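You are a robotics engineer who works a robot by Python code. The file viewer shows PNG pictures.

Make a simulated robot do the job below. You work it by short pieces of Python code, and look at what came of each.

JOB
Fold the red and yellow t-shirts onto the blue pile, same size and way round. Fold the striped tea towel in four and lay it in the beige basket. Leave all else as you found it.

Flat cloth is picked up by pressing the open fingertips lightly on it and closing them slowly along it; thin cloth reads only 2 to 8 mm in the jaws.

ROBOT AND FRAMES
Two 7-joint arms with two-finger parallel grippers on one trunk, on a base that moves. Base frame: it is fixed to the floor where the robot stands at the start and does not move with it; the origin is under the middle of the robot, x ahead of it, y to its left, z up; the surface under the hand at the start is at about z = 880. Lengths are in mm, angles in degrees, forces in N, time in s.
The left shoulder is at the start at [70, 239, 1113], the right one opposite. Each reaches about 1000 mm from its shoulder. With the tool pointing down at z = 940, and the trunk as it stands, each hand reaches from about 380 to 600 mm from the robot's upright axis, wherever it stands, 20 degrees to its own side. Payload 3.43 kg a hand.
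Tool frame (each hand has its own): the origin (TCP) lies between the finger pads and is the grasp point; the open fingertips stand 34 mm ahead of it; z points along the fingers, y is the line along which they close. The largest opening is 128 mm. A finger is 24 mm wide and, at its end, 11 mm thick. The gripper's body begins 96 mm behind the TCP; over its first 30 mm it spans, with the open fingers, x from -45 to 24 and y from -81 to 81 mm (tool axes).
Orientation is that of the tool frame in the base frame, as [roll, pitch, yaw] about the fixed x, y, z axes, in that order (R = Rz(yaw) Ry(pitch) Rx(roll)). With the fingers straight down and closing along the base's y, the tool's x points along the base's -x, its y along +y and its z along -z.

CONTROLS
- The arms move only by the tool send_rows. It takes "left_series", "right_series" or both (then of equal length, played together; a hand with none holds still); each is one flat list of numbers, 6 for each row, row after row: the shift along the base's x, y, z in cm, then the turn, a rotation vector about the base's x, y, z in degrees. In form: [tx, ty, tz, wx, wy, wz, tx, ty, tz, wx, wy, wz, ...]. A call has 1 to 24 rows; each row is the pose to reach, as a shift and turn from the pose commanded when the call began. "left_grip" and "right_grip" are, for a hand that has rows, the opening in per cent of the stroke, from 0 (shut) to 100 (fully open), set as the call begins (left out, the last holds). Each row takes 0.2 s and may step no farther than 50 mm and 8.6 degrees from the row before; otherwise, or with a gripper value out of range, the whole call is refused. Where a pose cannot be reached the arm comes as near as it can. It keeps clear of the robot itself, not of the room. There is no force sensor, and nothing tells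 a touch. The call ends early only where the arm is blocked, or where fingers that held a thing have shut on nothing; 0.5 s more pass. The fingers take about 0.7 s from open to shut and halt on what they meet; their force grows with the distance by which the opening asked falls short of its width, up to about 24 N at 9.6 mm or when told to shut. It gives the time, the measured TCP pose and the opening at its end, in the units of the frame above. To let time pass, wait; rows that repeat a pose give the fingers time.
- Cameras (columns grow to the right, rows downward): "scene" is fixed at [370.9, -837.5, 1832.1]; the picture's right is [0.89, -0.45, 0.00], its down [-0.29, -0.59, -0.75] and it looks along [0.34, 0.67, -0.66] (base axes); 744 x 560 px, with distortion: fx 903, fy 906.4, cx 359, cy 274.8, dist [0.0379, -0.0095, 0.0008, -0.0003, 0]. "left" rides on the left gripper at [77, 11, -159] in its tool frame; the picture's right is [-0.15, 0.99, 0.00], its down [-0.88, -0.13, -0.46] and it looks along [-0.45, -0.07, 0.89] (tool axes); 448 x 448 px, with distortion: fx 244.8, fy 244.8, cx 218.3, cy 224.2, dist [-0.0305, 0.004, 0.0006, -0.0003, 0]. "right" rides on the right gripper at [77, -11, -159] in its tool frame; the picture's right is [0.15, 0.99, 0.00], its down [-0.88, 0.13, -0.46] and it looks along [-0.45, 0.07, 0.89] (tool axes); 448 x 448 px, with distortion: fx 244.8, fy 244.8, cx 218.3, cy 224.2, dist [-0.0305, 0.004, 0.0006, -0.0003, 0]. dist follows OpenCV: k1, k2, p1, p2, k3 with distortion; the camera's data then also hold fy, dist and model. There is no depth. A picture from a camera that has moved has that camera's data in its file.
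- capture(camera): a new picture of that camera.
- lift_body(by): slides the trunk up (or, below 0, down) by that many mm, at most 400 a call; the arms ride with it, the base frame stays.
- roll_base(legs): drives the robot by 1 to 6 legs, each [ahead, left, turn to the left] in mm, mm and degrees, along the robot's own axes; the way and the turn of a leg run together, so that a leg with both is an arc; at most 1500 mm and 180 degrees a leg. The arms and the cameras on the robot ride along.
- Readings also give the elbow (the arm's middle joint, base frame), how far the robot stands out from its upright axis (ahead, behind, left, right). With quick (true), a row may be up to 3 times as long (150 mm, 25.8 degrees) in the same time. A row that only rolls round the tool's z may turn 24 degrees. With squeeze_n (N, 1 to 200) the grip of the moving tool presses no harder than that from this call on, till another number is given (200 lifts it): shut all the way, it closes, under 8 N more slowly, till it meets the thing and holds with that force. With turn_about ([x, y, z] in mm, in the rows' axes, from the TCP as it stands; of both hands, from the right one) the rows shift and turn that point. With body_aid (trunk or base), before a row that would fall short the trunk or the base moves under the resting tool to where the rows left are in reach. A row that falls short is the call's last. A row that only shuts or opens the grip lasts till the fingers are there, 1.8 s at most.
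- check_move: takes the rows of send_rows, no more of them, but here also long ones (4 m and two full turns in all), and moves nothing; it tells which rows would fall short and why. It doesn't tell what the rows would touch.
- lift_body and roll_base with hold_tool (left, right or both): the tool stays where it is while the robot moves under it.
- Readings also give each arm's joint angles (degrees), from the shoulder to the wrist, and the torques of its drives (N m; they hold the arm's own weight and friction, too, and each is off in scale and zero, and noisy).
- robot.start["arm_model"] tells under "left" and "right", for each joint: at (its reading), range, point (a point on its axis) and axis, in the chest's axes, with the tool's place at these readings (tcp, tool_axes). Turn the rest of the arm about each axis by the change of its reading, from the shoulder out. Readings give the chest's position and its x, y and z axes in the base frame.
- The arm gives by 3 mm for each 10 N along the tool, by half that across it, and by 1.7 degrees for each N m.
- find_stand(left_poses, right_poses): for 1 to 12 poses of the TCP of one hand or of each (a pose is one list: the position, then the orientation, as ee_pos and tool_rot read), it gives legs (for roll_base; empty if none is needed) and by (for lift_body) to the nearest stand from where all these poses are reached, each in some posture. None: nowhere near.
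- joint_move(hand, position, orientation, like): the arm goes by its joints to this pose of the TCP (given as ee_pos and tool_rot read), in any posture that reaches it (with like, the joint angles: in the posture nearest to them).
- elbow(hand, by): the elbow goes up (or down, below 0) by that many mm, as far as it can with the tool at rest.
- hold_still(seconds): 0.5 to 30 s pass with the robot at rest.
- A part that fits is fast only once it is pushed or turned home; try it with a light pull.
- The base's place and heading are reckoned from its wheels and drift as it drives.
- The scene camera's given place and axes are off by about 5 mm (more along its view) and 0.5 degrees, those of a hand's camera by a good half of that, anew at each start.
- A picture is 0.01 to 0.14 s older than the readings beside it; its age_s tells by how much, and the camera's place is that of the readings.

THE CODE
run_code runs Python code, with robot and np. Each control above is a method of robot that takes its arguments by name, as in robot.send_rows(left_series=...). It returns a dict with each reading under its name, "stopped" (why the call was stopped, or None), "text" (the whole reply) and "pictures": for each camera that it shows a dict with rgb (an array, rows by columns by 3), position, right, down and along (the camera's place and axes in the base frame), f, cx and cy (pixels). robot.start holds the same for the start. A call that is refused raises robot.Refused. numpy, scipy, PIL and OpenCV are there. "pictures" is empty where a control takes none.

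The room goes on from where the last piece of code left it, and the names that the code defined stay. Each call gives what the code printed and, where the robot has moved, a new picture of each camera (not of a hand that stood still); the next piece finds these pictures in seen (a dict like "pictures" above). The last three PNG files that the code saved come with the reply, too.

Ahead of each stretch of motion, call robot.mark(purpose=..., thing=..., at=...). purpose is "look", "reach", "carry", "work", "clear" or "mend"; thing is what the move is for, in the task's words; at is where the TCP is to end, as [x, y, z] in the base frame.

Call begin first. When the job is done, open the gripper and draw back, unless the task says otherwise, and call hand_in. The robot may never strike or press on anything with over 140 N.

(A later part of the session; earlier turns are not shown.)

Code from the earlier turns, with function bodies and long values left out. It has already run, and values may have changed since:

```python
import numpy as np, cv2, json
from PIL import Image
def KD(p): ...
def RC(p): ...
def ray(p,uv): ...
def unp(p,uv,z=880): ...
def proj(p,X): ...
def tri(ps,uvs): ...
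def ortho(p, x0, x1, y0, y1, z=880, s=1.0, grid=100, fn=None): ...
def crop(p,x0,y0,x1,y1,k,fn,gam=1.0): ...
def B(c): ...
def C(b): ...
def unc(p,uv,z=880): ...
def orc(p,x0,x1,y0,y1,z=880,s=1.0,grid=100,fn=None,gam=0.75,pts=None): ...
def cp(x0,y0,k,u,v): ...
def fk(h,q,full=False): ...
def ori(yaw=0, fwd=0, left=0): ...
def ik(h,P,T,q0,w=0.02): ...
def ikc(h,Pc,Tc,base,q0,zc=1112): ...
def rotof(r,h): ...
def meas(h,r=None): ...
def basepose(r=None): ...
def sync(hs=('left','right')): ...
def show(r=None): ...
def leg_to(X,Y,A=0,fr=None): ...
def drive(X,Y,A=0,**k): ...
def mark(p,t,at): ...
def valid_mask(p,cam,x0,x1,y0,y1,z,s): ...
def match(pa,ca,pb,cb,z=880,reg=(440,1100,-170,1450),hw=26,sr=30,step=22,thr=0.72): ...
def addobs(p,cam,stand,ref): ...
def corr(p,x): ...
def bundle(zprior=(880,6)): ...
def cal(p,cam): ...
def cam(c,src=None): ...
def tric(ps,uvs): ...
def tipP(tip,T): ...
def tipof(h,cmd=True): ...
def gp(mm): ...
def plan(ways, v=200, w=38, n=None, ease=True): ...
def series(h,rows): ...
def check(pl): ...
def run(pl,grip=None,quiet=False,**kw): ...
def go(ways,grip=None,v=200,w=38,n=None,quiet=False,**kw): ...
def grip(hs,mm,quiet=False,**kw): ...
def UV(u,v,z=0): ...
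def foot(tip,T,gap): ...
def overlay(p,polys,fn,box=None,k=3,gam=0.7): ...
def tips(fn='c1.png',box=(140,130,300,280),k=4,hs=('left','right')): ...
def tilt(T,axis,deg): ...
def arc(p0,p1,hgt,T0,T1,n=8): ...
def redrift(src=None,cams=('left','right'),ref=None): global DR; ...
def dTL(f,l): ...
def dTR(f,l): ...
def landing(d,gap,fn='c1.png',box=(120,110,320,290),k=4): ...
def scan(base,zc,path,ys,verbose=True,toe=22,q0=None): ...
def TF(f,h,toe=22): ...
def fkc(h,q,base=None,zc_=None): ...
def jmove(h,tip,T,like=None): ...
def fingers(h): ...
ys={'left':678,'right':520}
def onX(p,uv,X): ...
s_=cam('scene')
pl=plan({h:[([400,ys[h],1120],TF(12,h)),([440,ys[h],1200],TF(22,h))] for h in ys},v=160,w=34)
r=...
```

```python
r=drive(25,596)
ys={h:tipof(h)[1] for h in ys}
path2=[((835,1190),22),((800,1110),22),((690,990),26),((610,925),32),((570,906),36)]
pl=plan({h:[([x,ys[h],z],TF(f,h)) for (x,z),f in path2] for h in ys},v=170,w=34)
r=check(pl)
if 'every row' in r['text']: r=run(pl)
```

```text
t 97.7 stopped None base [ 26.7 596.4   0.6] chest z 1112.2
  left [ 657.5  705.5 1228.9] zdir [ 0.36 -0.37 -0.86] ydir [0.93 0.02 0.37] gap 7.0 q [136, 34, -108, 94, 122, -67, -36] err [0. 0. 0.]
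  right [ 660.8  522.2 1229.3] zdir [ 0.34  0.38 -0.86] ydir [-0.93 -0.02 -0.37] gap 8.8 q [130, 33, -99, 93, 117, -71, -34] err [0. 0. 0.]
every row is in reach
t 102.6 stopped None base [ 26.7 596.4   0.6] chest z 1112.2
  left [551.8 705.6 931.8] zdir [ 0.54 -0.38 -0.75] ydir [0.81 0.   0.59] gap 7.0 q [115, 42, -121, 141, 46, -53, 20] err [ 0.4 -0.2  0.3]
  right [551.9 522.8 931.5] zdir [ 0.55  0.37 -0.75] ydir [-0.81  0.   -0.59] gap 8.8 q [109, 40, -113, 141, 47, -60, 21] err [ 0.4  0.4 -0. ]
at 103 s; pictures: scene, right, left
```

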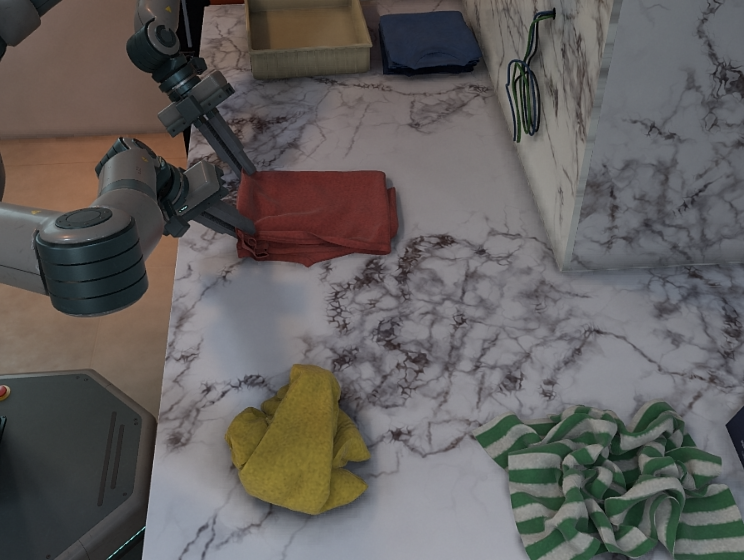

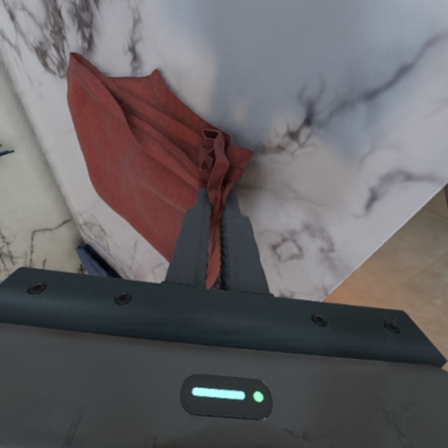

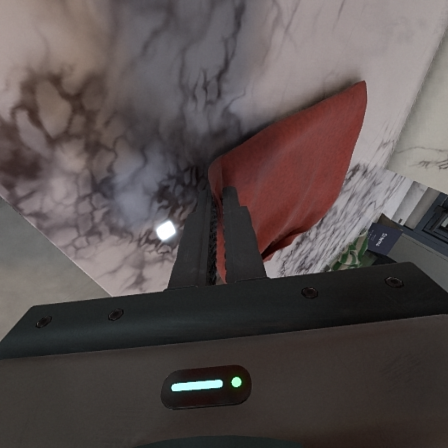

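```python
pl=plan({'left':[([556,ys['left']+8,935],TF(27,'left')),([590,715,985],TF(12,'left',10)),([660,720,1020],ori(-90))],
         'right':[([556,ys['right']-8,935],TF(27,'right')),([590,510,985],TF(12,'right',10)),([660,500,1020],ori(60))]},v=[80,150,180])
r=check(pl)
if 'every row' in r['text']: r=run(pl,grip=36)
```

```text
every row is in reach
t 105.2 stopped None base [ 26.6 596.3   0.6] chest z 1111.9
  left [ 659.6  719.9 1054. ] zdir [-0. -0. -1.] ydir [ 1. -0. -0.] gap 36.0 q [127, 21, -120, 88, 125, -78, -37] err [-0.4 -0.1  0. ]
  right [ 659.8  500.2 1053.9] zdir [-0.  0. -1.] ydir [-0.87  0.5   0.  ] gap 35.8 q [124, 22, -115, 88, 122, -81, -3] err [-0.2  0.2 -0.1]
at 105 s; pictures: scene, right, left
```

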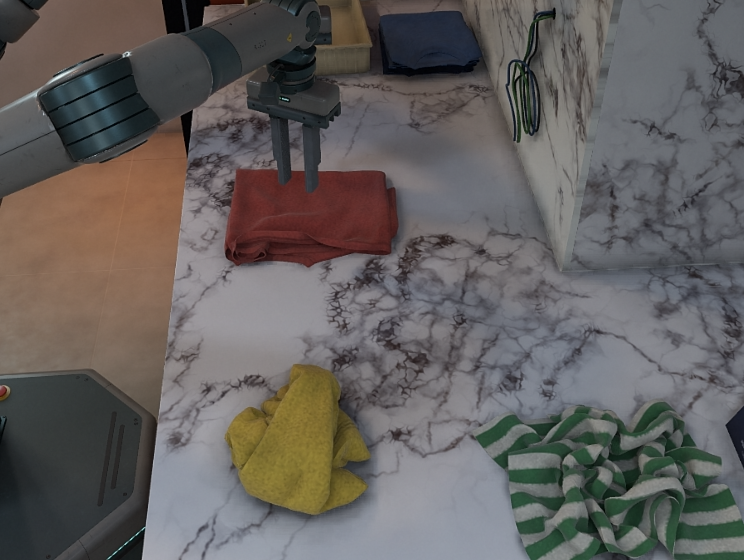

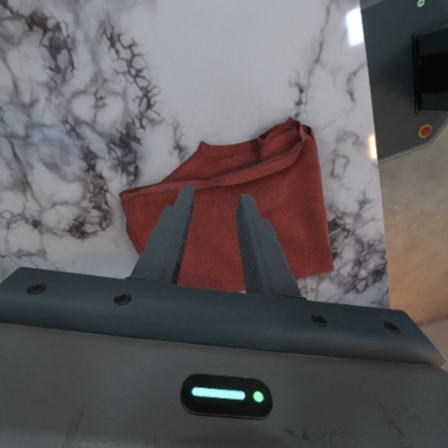

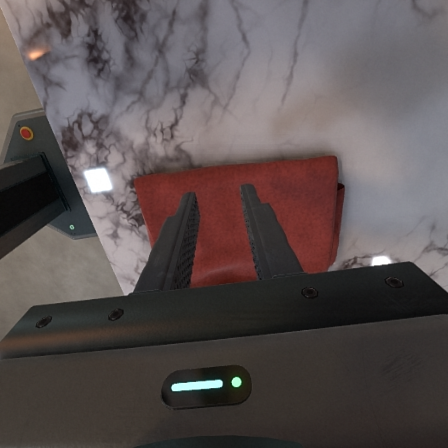

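```python
redrift()
a=orc(cam('left'),480,900,400,800,z=888,s=1.8,gam=0.55);b=orc(cam('right'),480,900,400,800,z=888,s=1.8,gam=0.55)
Image.fromarray(np.hstack([a,b])).save('o1.png')
crop(seen['scene'],220,150,420,290,7,'c1.png',0.55)
```

```text
n 208 extra drift [-1.35  2.19 -0.35] median [-3.6  2. ]
DR [-2.41 -6.66 -0.77]
at 105 s; pictures: o1.png, c1.png
```

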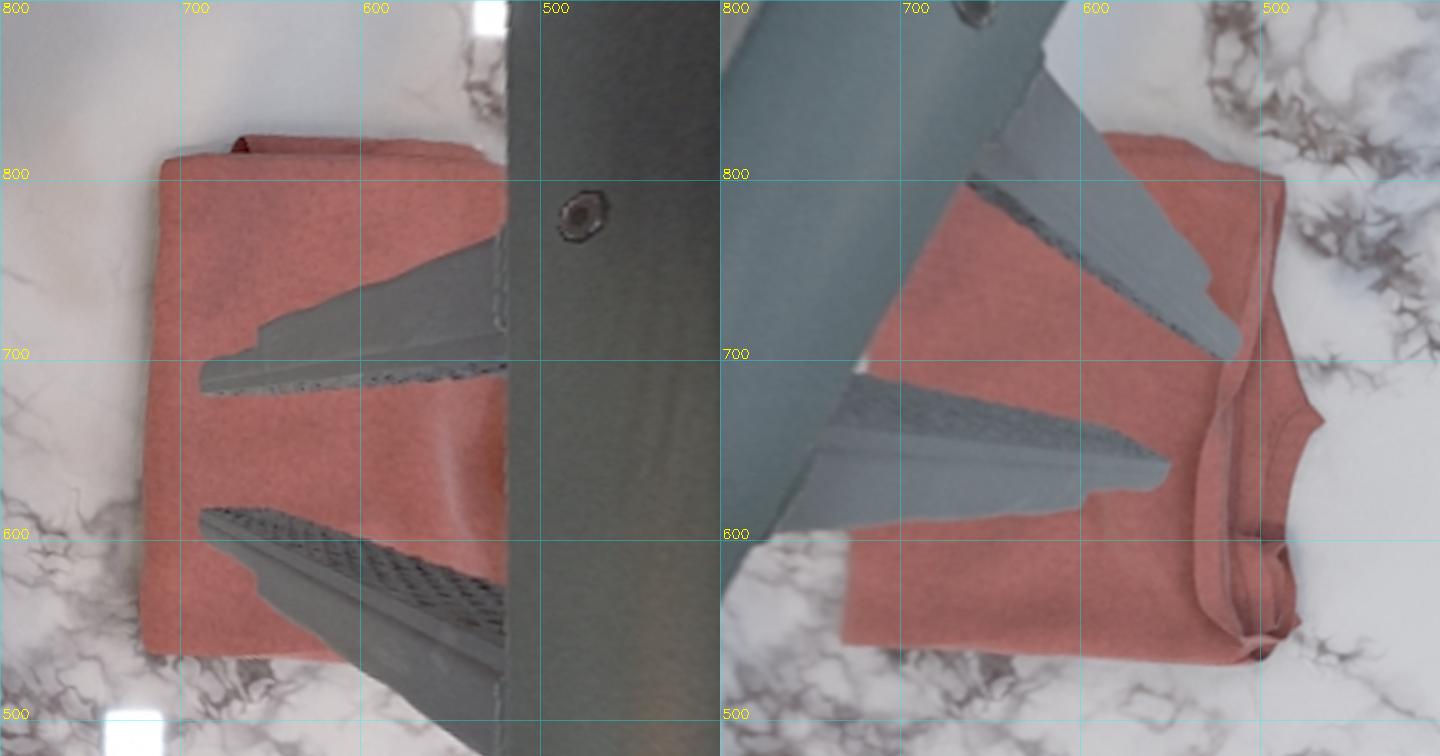

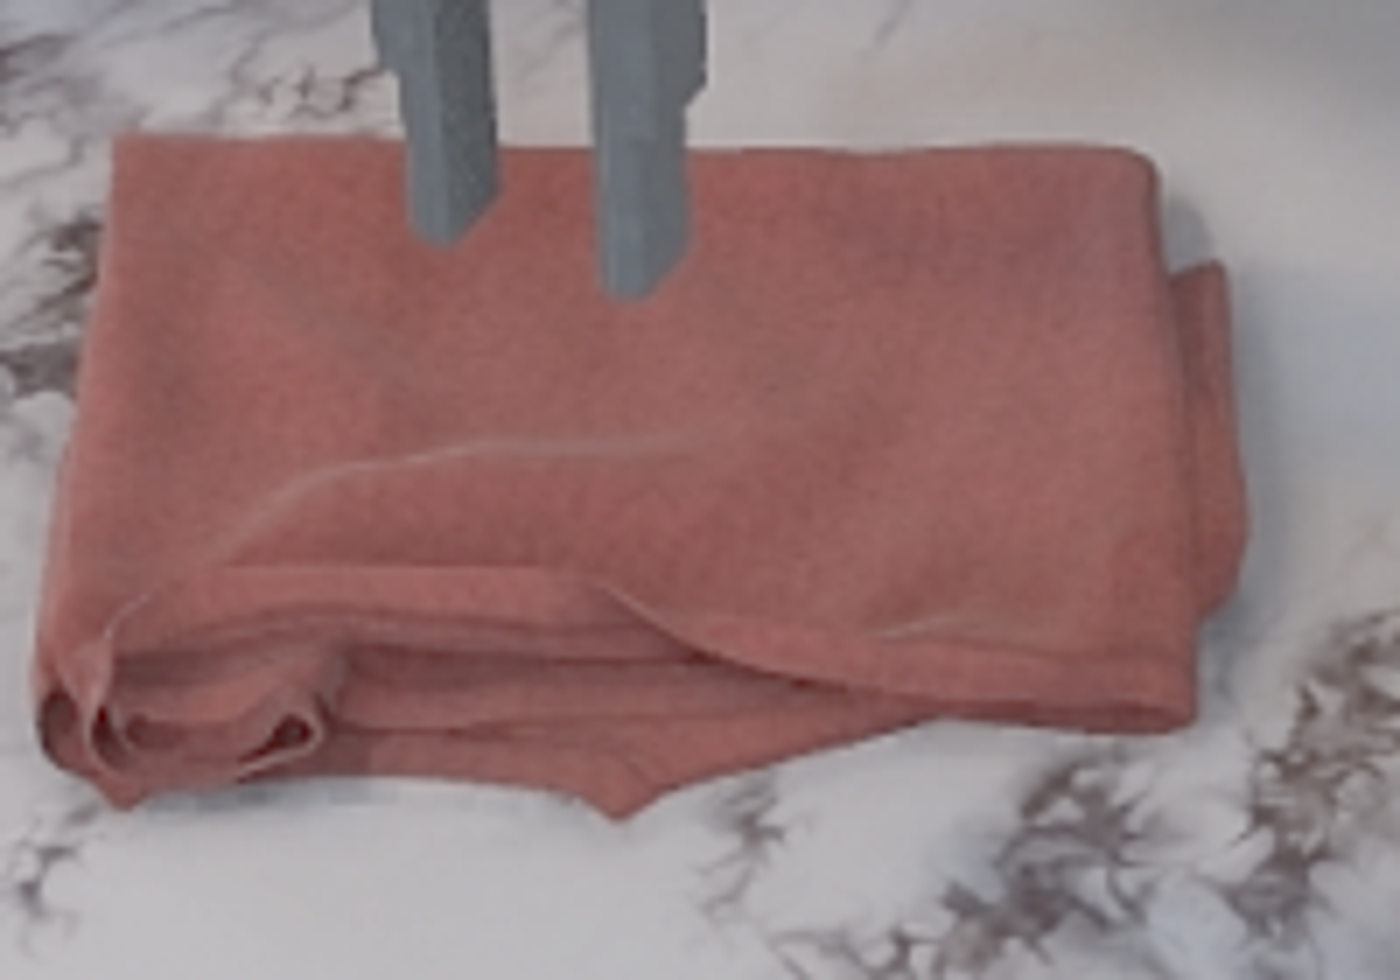

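```python
def TP(p,h,toe):
    # closing axis in YZ plane; toe: fingers toward +X; p: fingers toward +Y
    return tilt(tilt(ori(-180 if h=='left' else 0),[0,1,0],-toe),[1,0,0],p)
qn={'left':[115,10,-110,70,100,-80,-110],'right':[115,20,-110,90,100,-80,50]}
lay=[((1265,1150),0),((1255,1100),5),((1170,1000),25),((1076,933),42),((1050,960),42)]
def scan2(base,zc,toes,verbose=False):
    worst=0
    for h,X in(('left',1019),('right',895)):
        q=qn[h]
        for (y,z),p in lay:
            T=TP(p,h,toes[h]); q,e,a=ikc(h,tipP([X,y,z],T),T,base,q,zc); worst=max(worst,e+5*a)
            if verbose: print(h,y,z,p,q.round(0),round(e,1),round(a,1),'elbow',fkc(h,q,base,zc)[2][3].round(0))
    return worst
for by in(850,930,1010):
    for hd in(-20,0):
        print(by,hd,[round(scan2((150,by,hd),zc_,{'left':25,'right':35}),1) for zc_ in(1112,1200)])
scan2((150,930,-10),1150,{'left':25,'right':35},True)
```

```text
850 -20 [np.float64(349.1), np.float64(348.1)]
850 0 [np.float64(189.3), np.float64(177.3)]
930 -20 [np.float64(267.4), np.float64(264.5)]
930 0 [np.float64(109.3), np.float64(95.0)]
1010 -20 [np.float64(187.9), np.float64(182.6)]
1010 0 [np.float64(32.6), np.float64(15.3)]
left 1265 1150 0 [ 121.   43. -110.   60.   98.  -80. -156.] 0.0 0.0 elbow [ 595. 1372. 1311.]
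left 1255 1100 5 [ 118.   44. -113.   67.   93.  -77. -150.] 0.0 0.0 elbow [ 600. 1373. 1298.]
left 1170 1000 25 [ 112.   30. -121.   74.   79.  -79. -133.] 0.0 0.0 elbow [ 651. 1282. 1279.]
left 1076 933 42 [ 103.   12. -127.   63.   74.  -86. -128.] 0.0 0.0 elbow [ 684. 1141. 1229.]
left 1050 960 42 [ 104.    9. -125.   60.   75.  -88. -130.] 0.0 0.0 elbow [ 680. 1120. 1239.]
right 1265 1150 0 [114. -20. -90.  62.  79. -68.  75.] 108.4 15.0 elbow [ 561.  796. 1311.]
right 1255 1100 5 [108. -20. -90.  63.  74. -66.  78.] 89.2 12.1 elbow [ 574.  793. 1275.]
right 1170 1000 25 [ 97. -17. -93.  63.  69. -58.  87.] 0.0 0.0 elbow [ 595.  771. 1203.]
right 1076 933 42 [ 83.   3. -90.  84.  52. -45.  98.] 0.0 0.0 elbow [ 601.  620. 1104.]
right 1050 960 42 [ 86.   6. -89.  87.  56. -46.  97.] 0.0 0.0 elbow [ 598.  595. 1122.]
at 105 s; pictures: none, as the robot has not moved
```

```python
lay=[((1255,1150),15),((1250,1100),18),((1170,1000),30),((1076,933),42),((1050,960),42)]
for by in(970,1020,1070):
    for hd in(0,10):
        print(by,hd,[round(float(scan2((150,by,hd),zc_,{'left':25,'right':33})),1) for zc_ in(1112,1200)])
```

```text
970 0 [10.0, 0.0]
970 10 [50.6, 52.1]
1020 0 [16.6, 18.3]
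1020 10 [84.6, 85.8]
1070 0 [49.2, 50.7]
1070 10 [122.3, 123.3]
at 105 s; pictures: none, as the robot has not moved
```

```python
s_=cam('scene');r_=cam('right')
crop(seen['right'],105,100,345,240,6,'c2.png',0.55)
for z in(885,900,915):
    print(z,'scene',unc(s_,[cp(220,150,7,*u) for u in[(1190,715),(940,715),(400,567),(100,700),(318,735),(620,820),(122,808)]],z).round(0).tolist())
    print(z,'right',unc(r_,[(121,194),(200,142),(290,118),(262,180)],z).round(0).tolist())
```

```text
885 scene [[802.0, 489.0, 885.0], [743.0, 494.0, 885.0], [618.0, 559.0, 885.0], [547.0, 515.0, 885.0], [598.0, 498.0, 885.0], [668.0, 463.0, 885.0], [553.0, 476.0, 885.0]]
885 right [[800.0, 490.0, 885.0], [668.0, 466.0, 885.0], [553.0, 479.0, 885.0], [609.0, 543.0, 885.0]]
900 scene [[800.0, 471.0, 900.0], [742.0, 476.0, 900.0], [619.0, 541.0, 900.0], [549.0, 497.0, 900.0], [600.0, 480.0, 900.0], [668.0, 445.0, 900.0], [555.0, 458.0, 900.0]]
900 right [[792.0, 487.0, 900.0], [667.0, 464.0, 900.0], [557.0, 477.0, 900.0], [610.0, 538.0, 900.0]]
915 scene [[798.0, 454.0, 915.0], [741.0, 458.0, 915.0], [619.0, 522.0, 915.0], [551.0, 479.0, 915.0], [601.0, 463.0, 915.0], [668.0, 428.0, 915.0], [557.0, 441.0, 915.0]]
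915 right [[785.0, 484.0, 915.0], [665.0, 462.0, 915.0], [560.0, 475.0, 915.0], [611.0, 532.0, 915.0]]
at 105 s; pictures: c2.png
```

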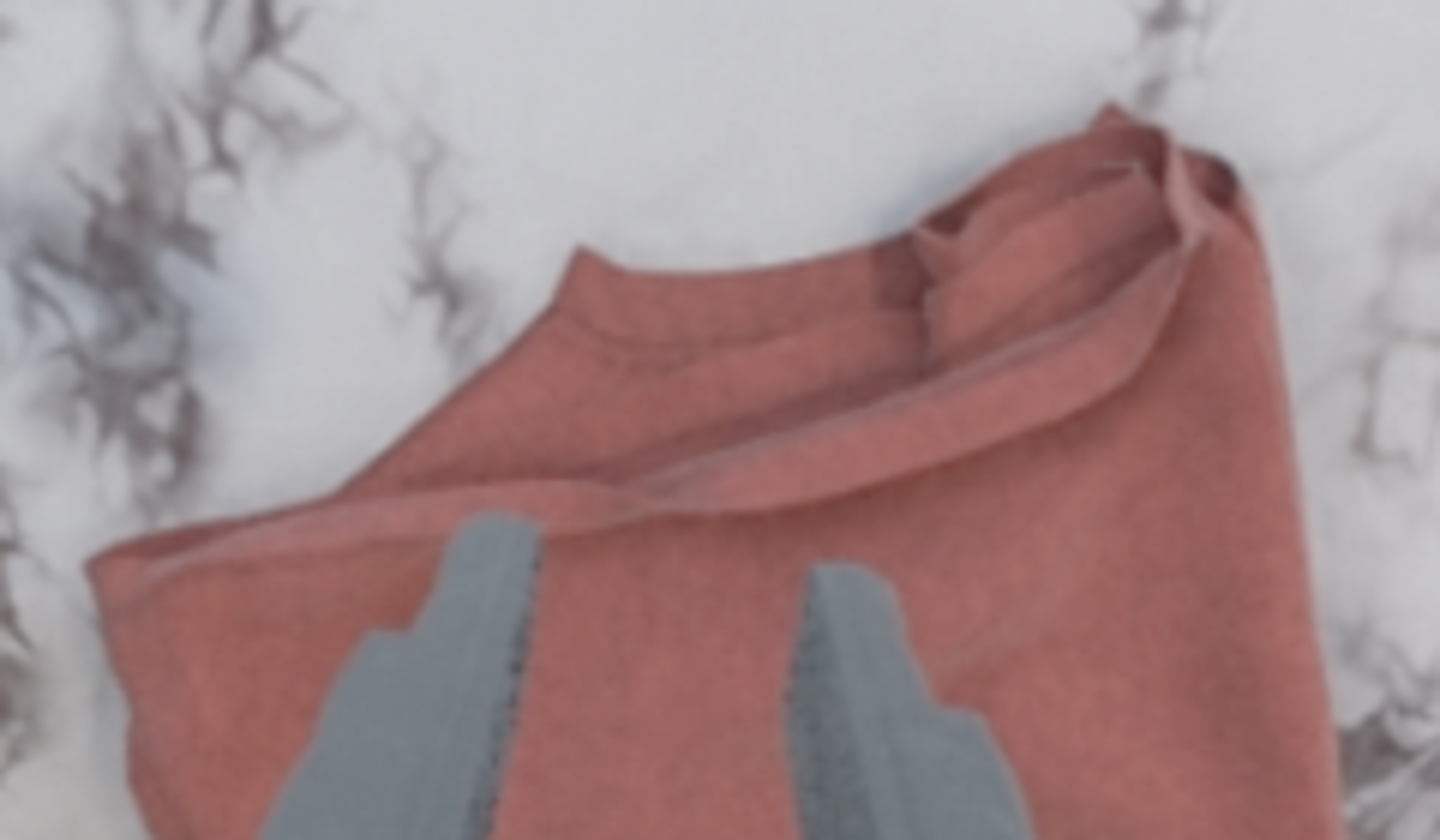

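```python
mark('mend','red t-shirt',(782,511,916))
r=drive(135,745,hold_tool='both')
def TY(h,f,l): return tilt(tilt(ori(-180 if h=='left' else 0),[0,1,0],-f),[1,0,0],l)
gL=np.array([781,511,880.]); gR=np.array([568,520,880.])
TLs=TY('left',6,0);TRs=TY('right',5,0)
eL=np.array([785,925,897.]);eR=np.array([566,935,900.]);TLe=TY('left',8,-28);TRe=TY('right',12,-18)
pre={'left':[([775,600,1010],ori(-140,3)),(gL+[0,0,40],TLs)],'right':[([585,510,1000],ori(20,3)),(gR+[0,0,50],TRs)]}
full={'left':pre['left']+[(gL+[0,0,3],TLs)]+arc(gL+[0,0,3],eL,165,TLs,TLe),'right':pre['right']+[(gR+[0,0,12],TRs)]+arc(gR+[0,0,12],eR,165,TRs,TRe)}
r=check({h:[(tipP(p,T),T) for p,T in full[h]] for h in full})
if 'every row' in r['text']: r=go(pre,grip={'left':32,'right':40},w=42)
```

```text
t 109.6 stopped None base [132.8 743.3   0.3] chest z 1112.3
  left [ 658.8  719.5 1054.3] zdir [ 0.  0. -1.] ydir [1. 0. 0.] gap 36.0 q [131, 9, -115, 99, 129, -71, -16] err [0. 0. 0.]
  right [ 659.4  499.5 1053.7] zdir [ 0.    0.01 -1.  ] ydir [-0.87  0.5   0.  ] gap 35.8 q [132, 45, -119, 113, 118, -82, -1] err [0. 0. 0.]
every row is in reach
t 112.5 stopped None base [132.7 743.2   0.3] chest z 1112.3
  left [778.  511.5 953.3] zdir [ 0.1 -0.  -1. ] ydir [-0. -1.  0.] gap 32.0 q [106, -20, -106, 49, 110, -81, -114] err [ 0.5  0.5 -0.5]
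  right [564.7 521.  964. ] zdir [ 0.09  0.   -1.  ] ydir [0. 1. 0.] gap 39.8 q [132, 47, -124, 138, 103, -69, 82] err [-0.3  1.   0.1]
at 113 s; pictures: scene, right, left
```

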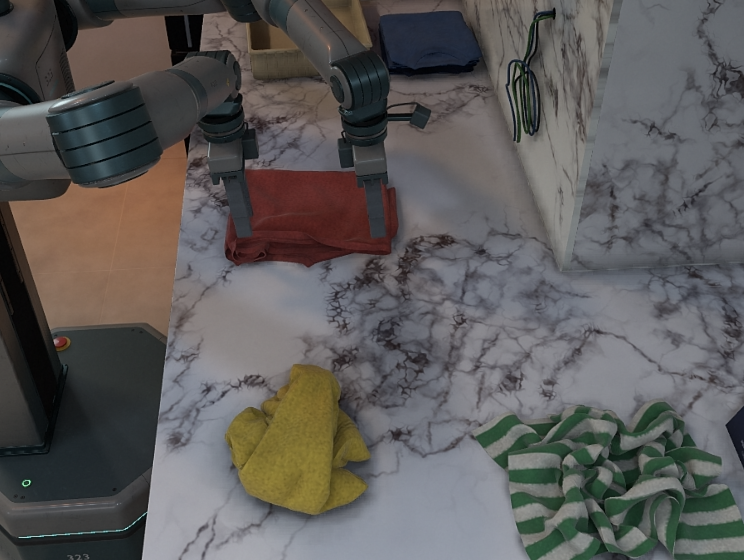

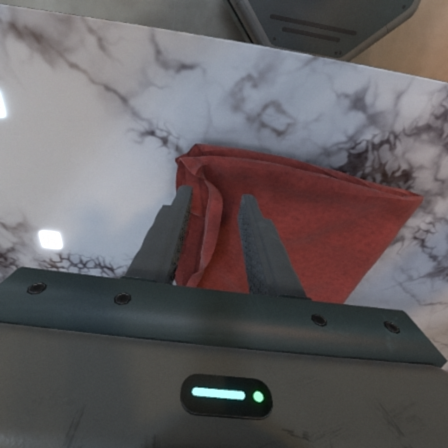

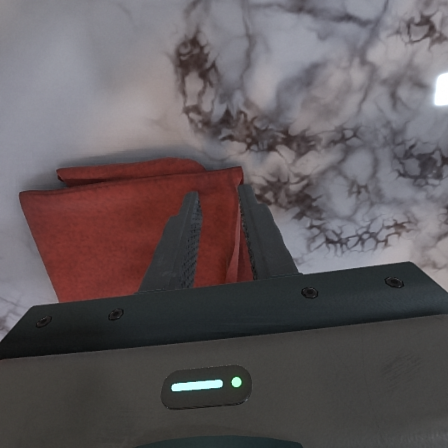

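```python
redrift()
Image.fromarray(np.hstack([overlay(cam('left'),foot(gL+[0,0,6],TLs,32),None,(140,130,300,290),5,.55),overlay(cam('right'),foot(gR+[0,0,18],TRs,40),None,(140,130,300,290),5,.55)])).save('c1.png')
```

```text
n 133 extra drift [ 2.87 -2.39 -0.36] median [ 0.7 -3.2]
DR [ 0.47 -9.05 -1.13]
at 113 s; pictures: c1.png
```

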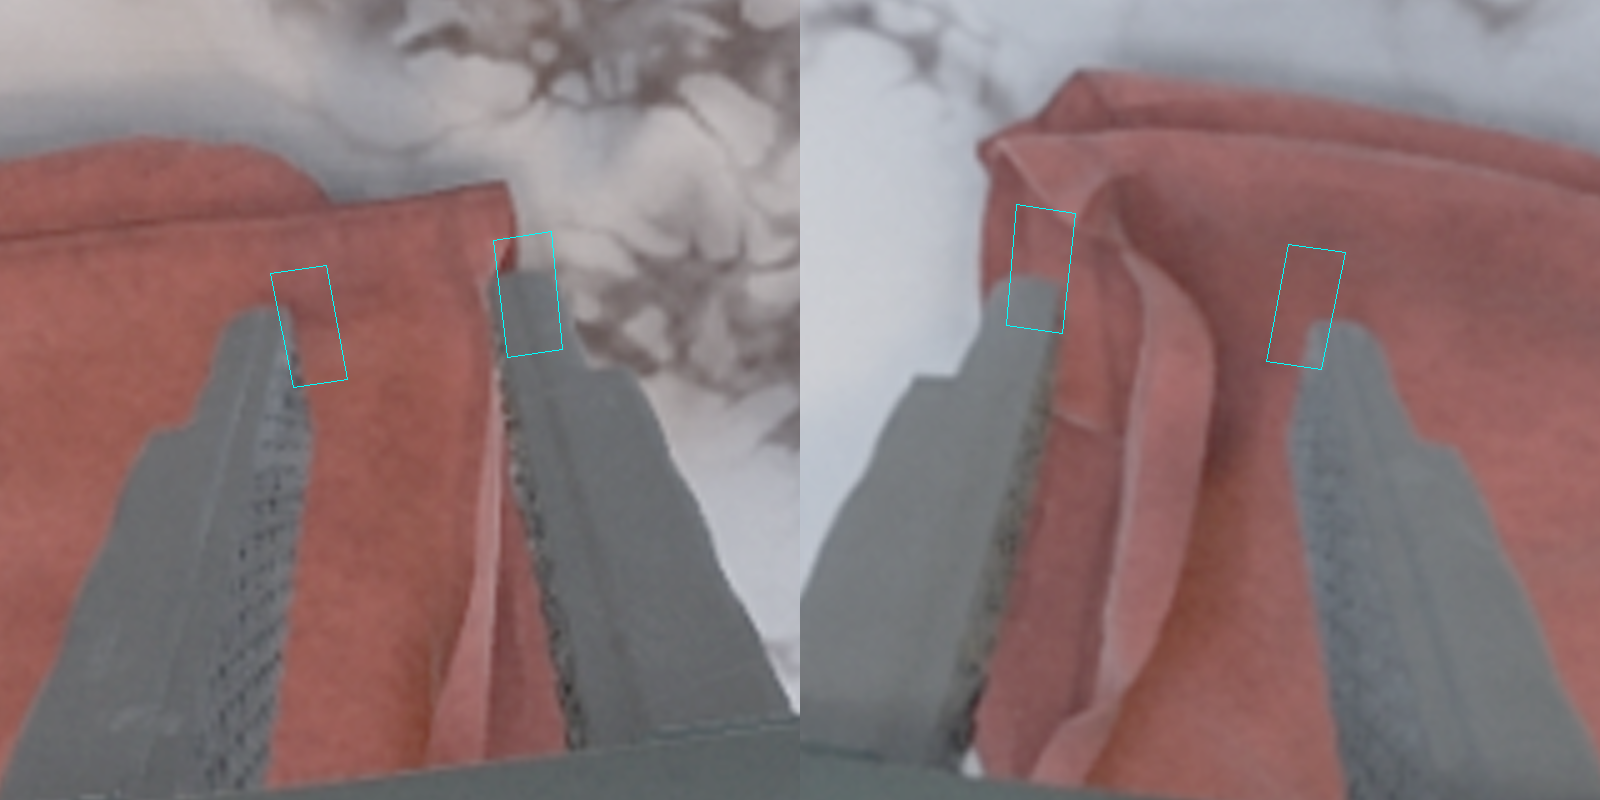

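```python
gL=gL+[0,4,0]
r=go({'left':[(gL+[0,0,2.0],TLs)],'right':[(gR+[0,0,10],TRs)]},v=70)
r=grip(['left','right'],0,squeeze_n=16)
if min(r['left_finger_gap'],r['right_finger_gap'])>1.2:
    pl=plan({'left':arc(tipof('left')+[0,0,3],eL,165,TLs,TLe),'right':arc(tipof('right')+[0,0,3],eR,165,TRs,TRe)},v=160)
    n=len(pl['left']); r=run({h:pl[h][:7] for h in pl},squeeze_n=200)
```

```text
t 113.9 stopped None base [132.7 743.2   0.3] chest z 1112.6
  left [777.9 515.3 918.3] zdir [ 0.1  -0.   -0.99] ydir [ 0. -1.  0.] gap 31.8 q [104, -20, -109, 51, 110, -78, -112] err [0.4 0.3 2.5]
  right [564.7 520.2 924.3] zdir [ 0.09  0.   -1.  ] ydir [-0.  1.  0.] gap 39.8 q [127, 46, -126, 140, 96, -66, 85] err [-0.3  0.2  0.4]
t 115.7 stopped None base [132.7 743.2   0.3] chest z 1112.5
  left [778.1 515.3 918.5] zdir [ 0.1  0.  -1. ] ydir [ 0. -1. -0.] gap 4.6 q [104, -20, -109, 51, 110, -78, -112] err [0.6 0.3 2.7]
  right [564.7 520.9 924.6] zdir [ 0.09  0.   -1.  ] ydir [0. 1. 0.] gap 4.5 q [127, 46, -126, 139, 96, -67, 85] err [-0.3  0.9  0.7]
t 118.0 stopped None base [132.7 743.2   0.3] chest z 1112.8
  left [ 778.   644.6 1072.7] zdir [ 0.12 -0.17 -0.98] ydir [ 0.   -0.98  0.18] gap 3.9 q [116, 4, -101, 76, 115, -77, -111] err [-0.2  0.7 -0.5]
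  right [ 562.7  649.5 1080. ] zdir [ 0.13 -0.11 -0.99] ydir [-0.    0.99 -0.11] gap 4.5 q [140, 24, -112, 126, 122, -75, 87] err [-0.2  1.3  0. ]
at 118 s; pictures: scene, right, left
```

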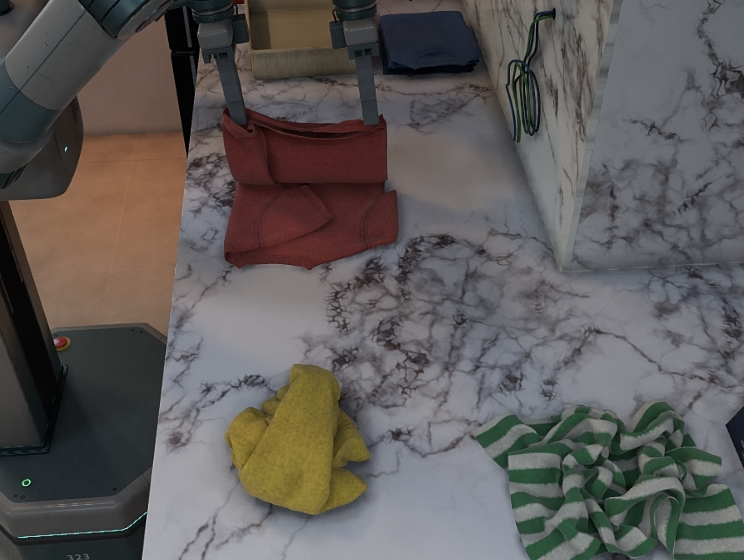

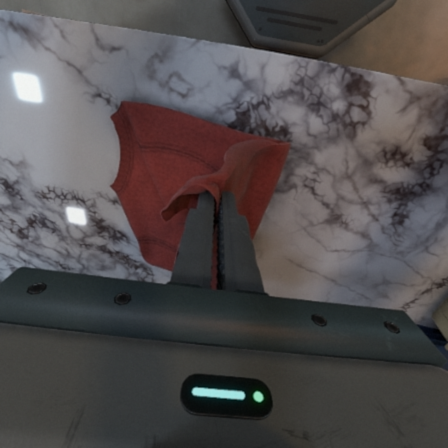

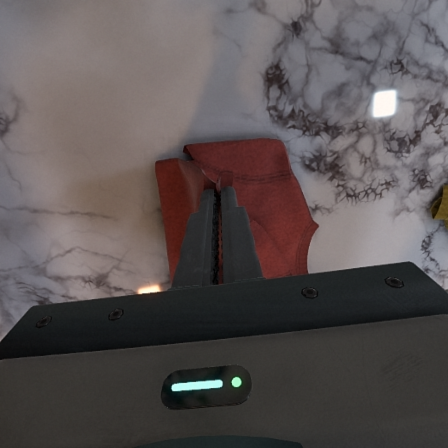

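```python
r=run({h:pl[h][7:] for h in pl})
```

```text
t 122.6 stopped None base [132.7 743.2   0.3] chest z 1112.4
  left [780.3 942.2 926.7] zdir [ 0.14 -0.47 -0.87] ydir [-0.   -0.88  0.47] gap 3.9 q [100, 49, -101, 101, 108, -59, -131] err [ 0.   1.4 -0. ]
  right [559.6 946.9 931.8] zdir [ 0.2  -0.3  -0.93] ydir [ 0.    0.95 -0.31] gap 4.5 q [112, -22, -102, 90, 105, -91, 105] err [0.6 1.6 0.2]
at 123 s; pictures: scene, right, left
```

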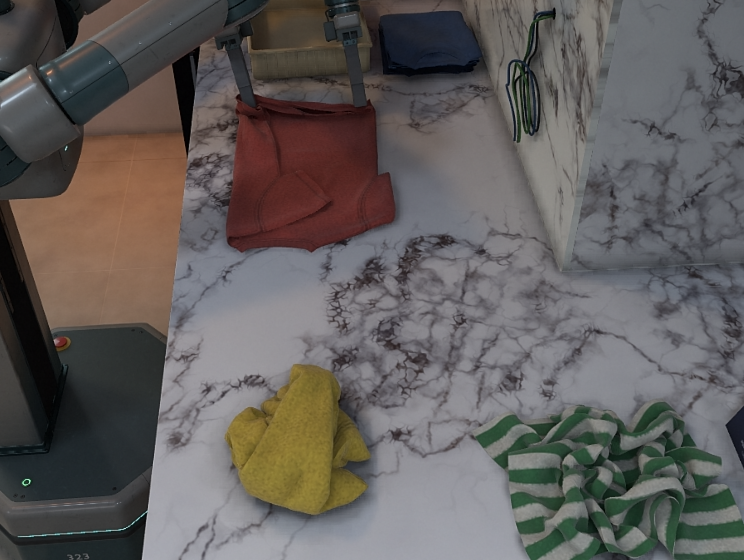

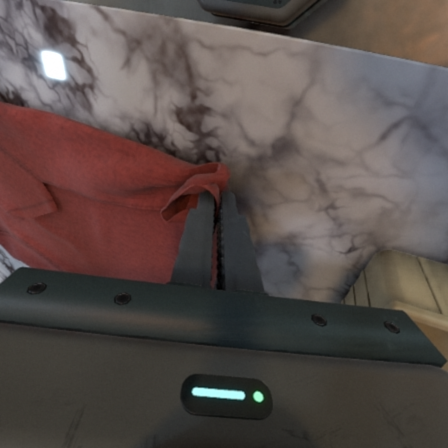

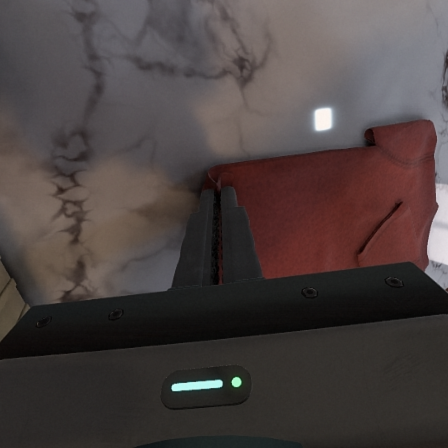

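```python
orc(cam('scene'),480,900,400,1050,z=885,s=2,gam=0.55,fn='o1.png');
tips(box=(120,120,320,300),k=4)
```

```text
at 123 s; pictures: o1.png, c1.png
```

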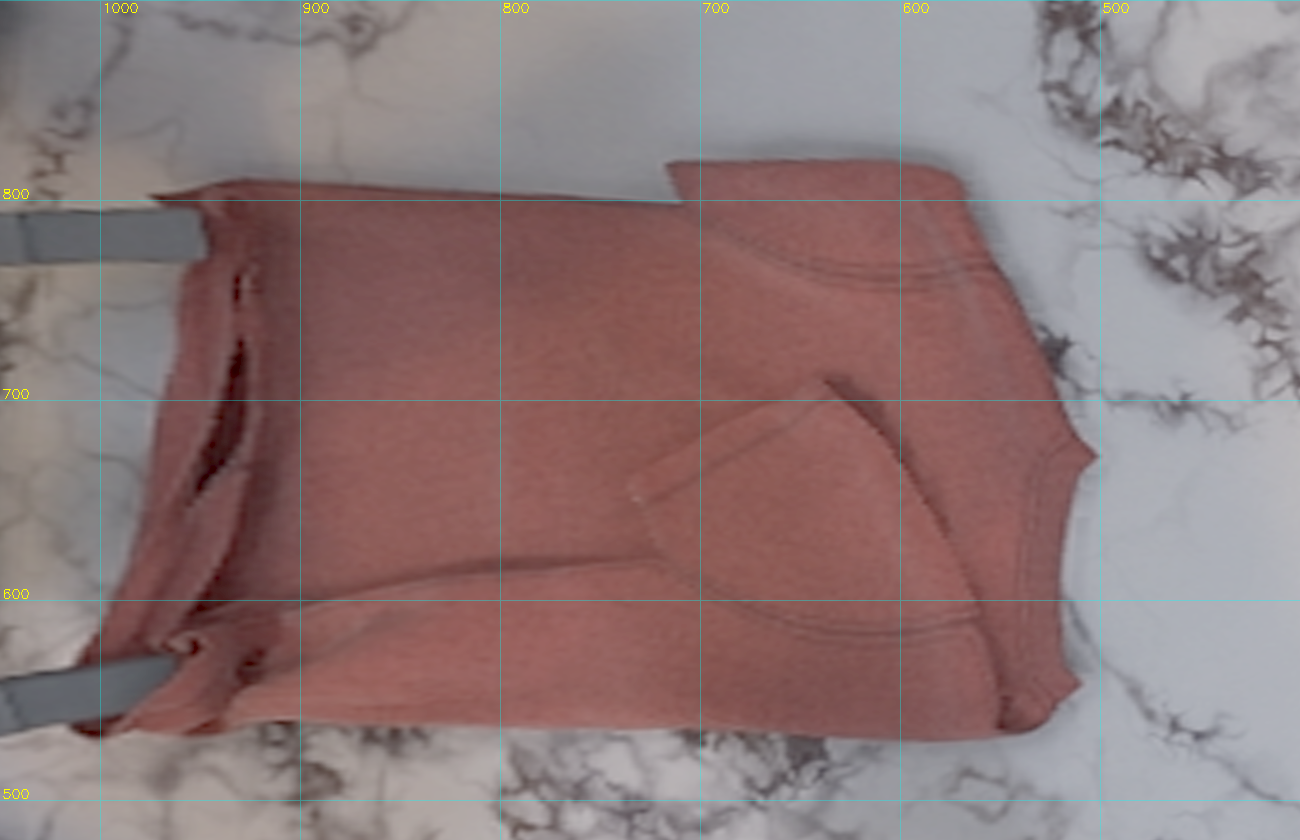

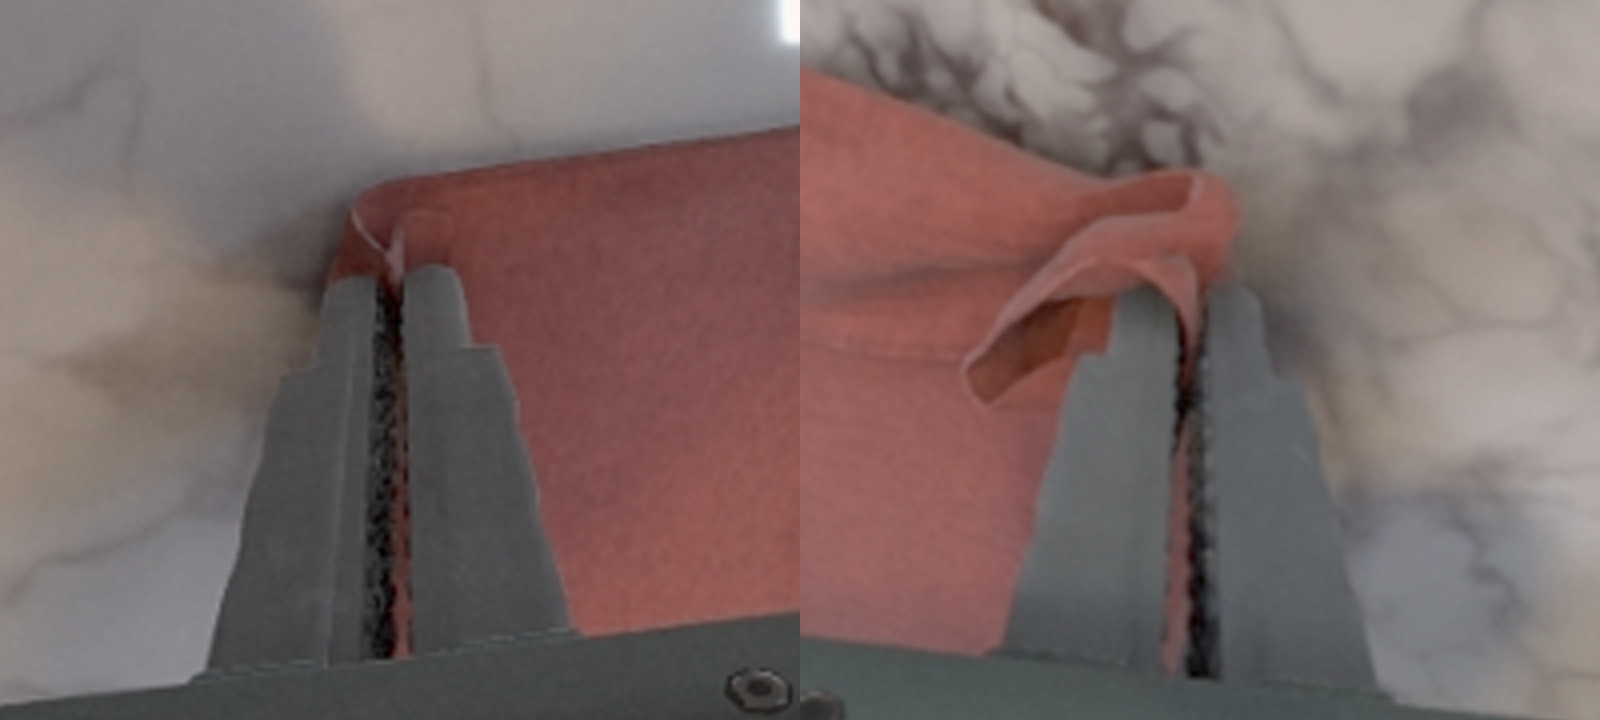

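```python
tl,tr=tipof('left'),tipof('right')
pl=plan({'left':[([tl[0],tl[1]-6,892],TY('left',6,-14)),([tl[0],tl[1]+30,888],TY('left',5,-2)),([tl[0],tl[1]+78,887],TY('left',5,3)),([tl[0],tl[1]+80,960],TY('left',5,0))],
         'right':[([tr[0],tr[1]-6,896],TY('right',8,-9)),([tr[0],tr[1]+28,892],TY('right',6,0)),([tr[0],tr[1]+72,890],TY('right',6,5)),([tr[0],tr[1]+72,960],TY('right',6,3))]},v=[50,70,70,140])
r=check(pl)
if 'every row' in r['text']: r=run(pl,grip=22)
```

```text
every row is in reach
t 125.4 stopped None base [132.7 743.2   0.3] chest z 1112.7
  left [ 782.6 1006.2  993.3] zdir [ 0.08  0.   -1.  ] ydir [ 0. -1. -0.] gap 21.8 q [115, 41, -110, 96, 104, -83, -129] err [ 0.6  1.2 -0.6]
  right [ 563.3 1006.7  993.7] zdir [ 0.1   0.05 -0.99] ydir [0.   1.   0.05] gap 21.4 q [111, -16, -92, 89, 104, -82, 104] err [ 0.9  1.5 -0.1]
at 125 s; pictures: scene, right, left
```

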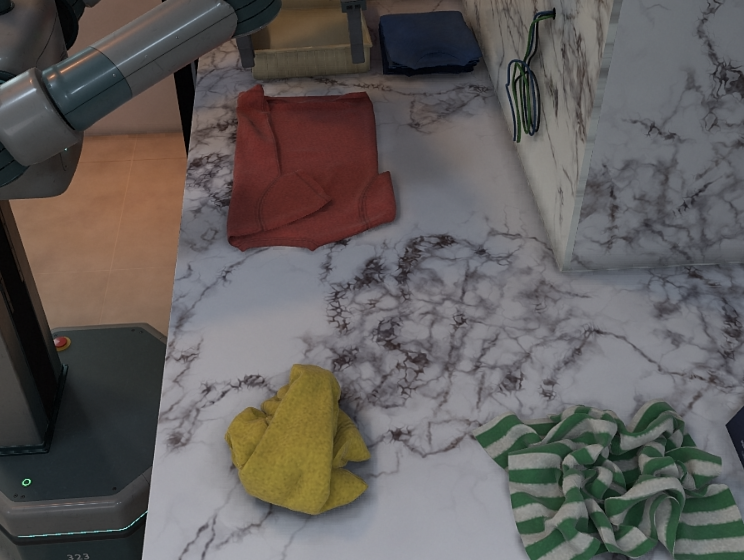

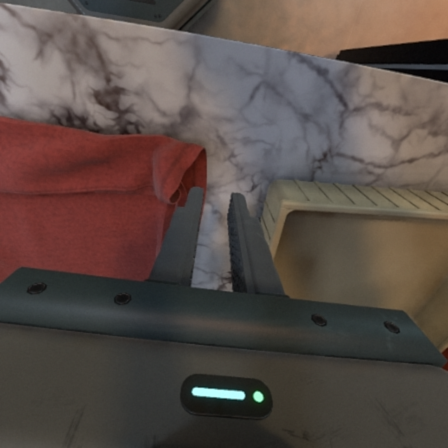

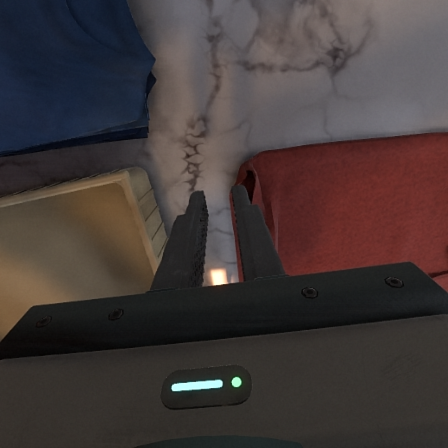

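```python
crop(seen['scene'],220,75,410,260,7,'c1.png',0.55)
a=orc(cam('left'),500,900,700,1060,z=886,s=2,gam=0.55);b=orc(cam('right'),500,900,700,1060,z=886,s=2,gam=0.55)
Image.fromarray(np.hstack([a,b])).save('o1.png')
orc(cam('scene'),480,900,400,1100,z=884,s=2,gam=0.55,fn='o2.png');
```

```text
at 125 s; pictures: c1.png, o1.png, o2.png
```

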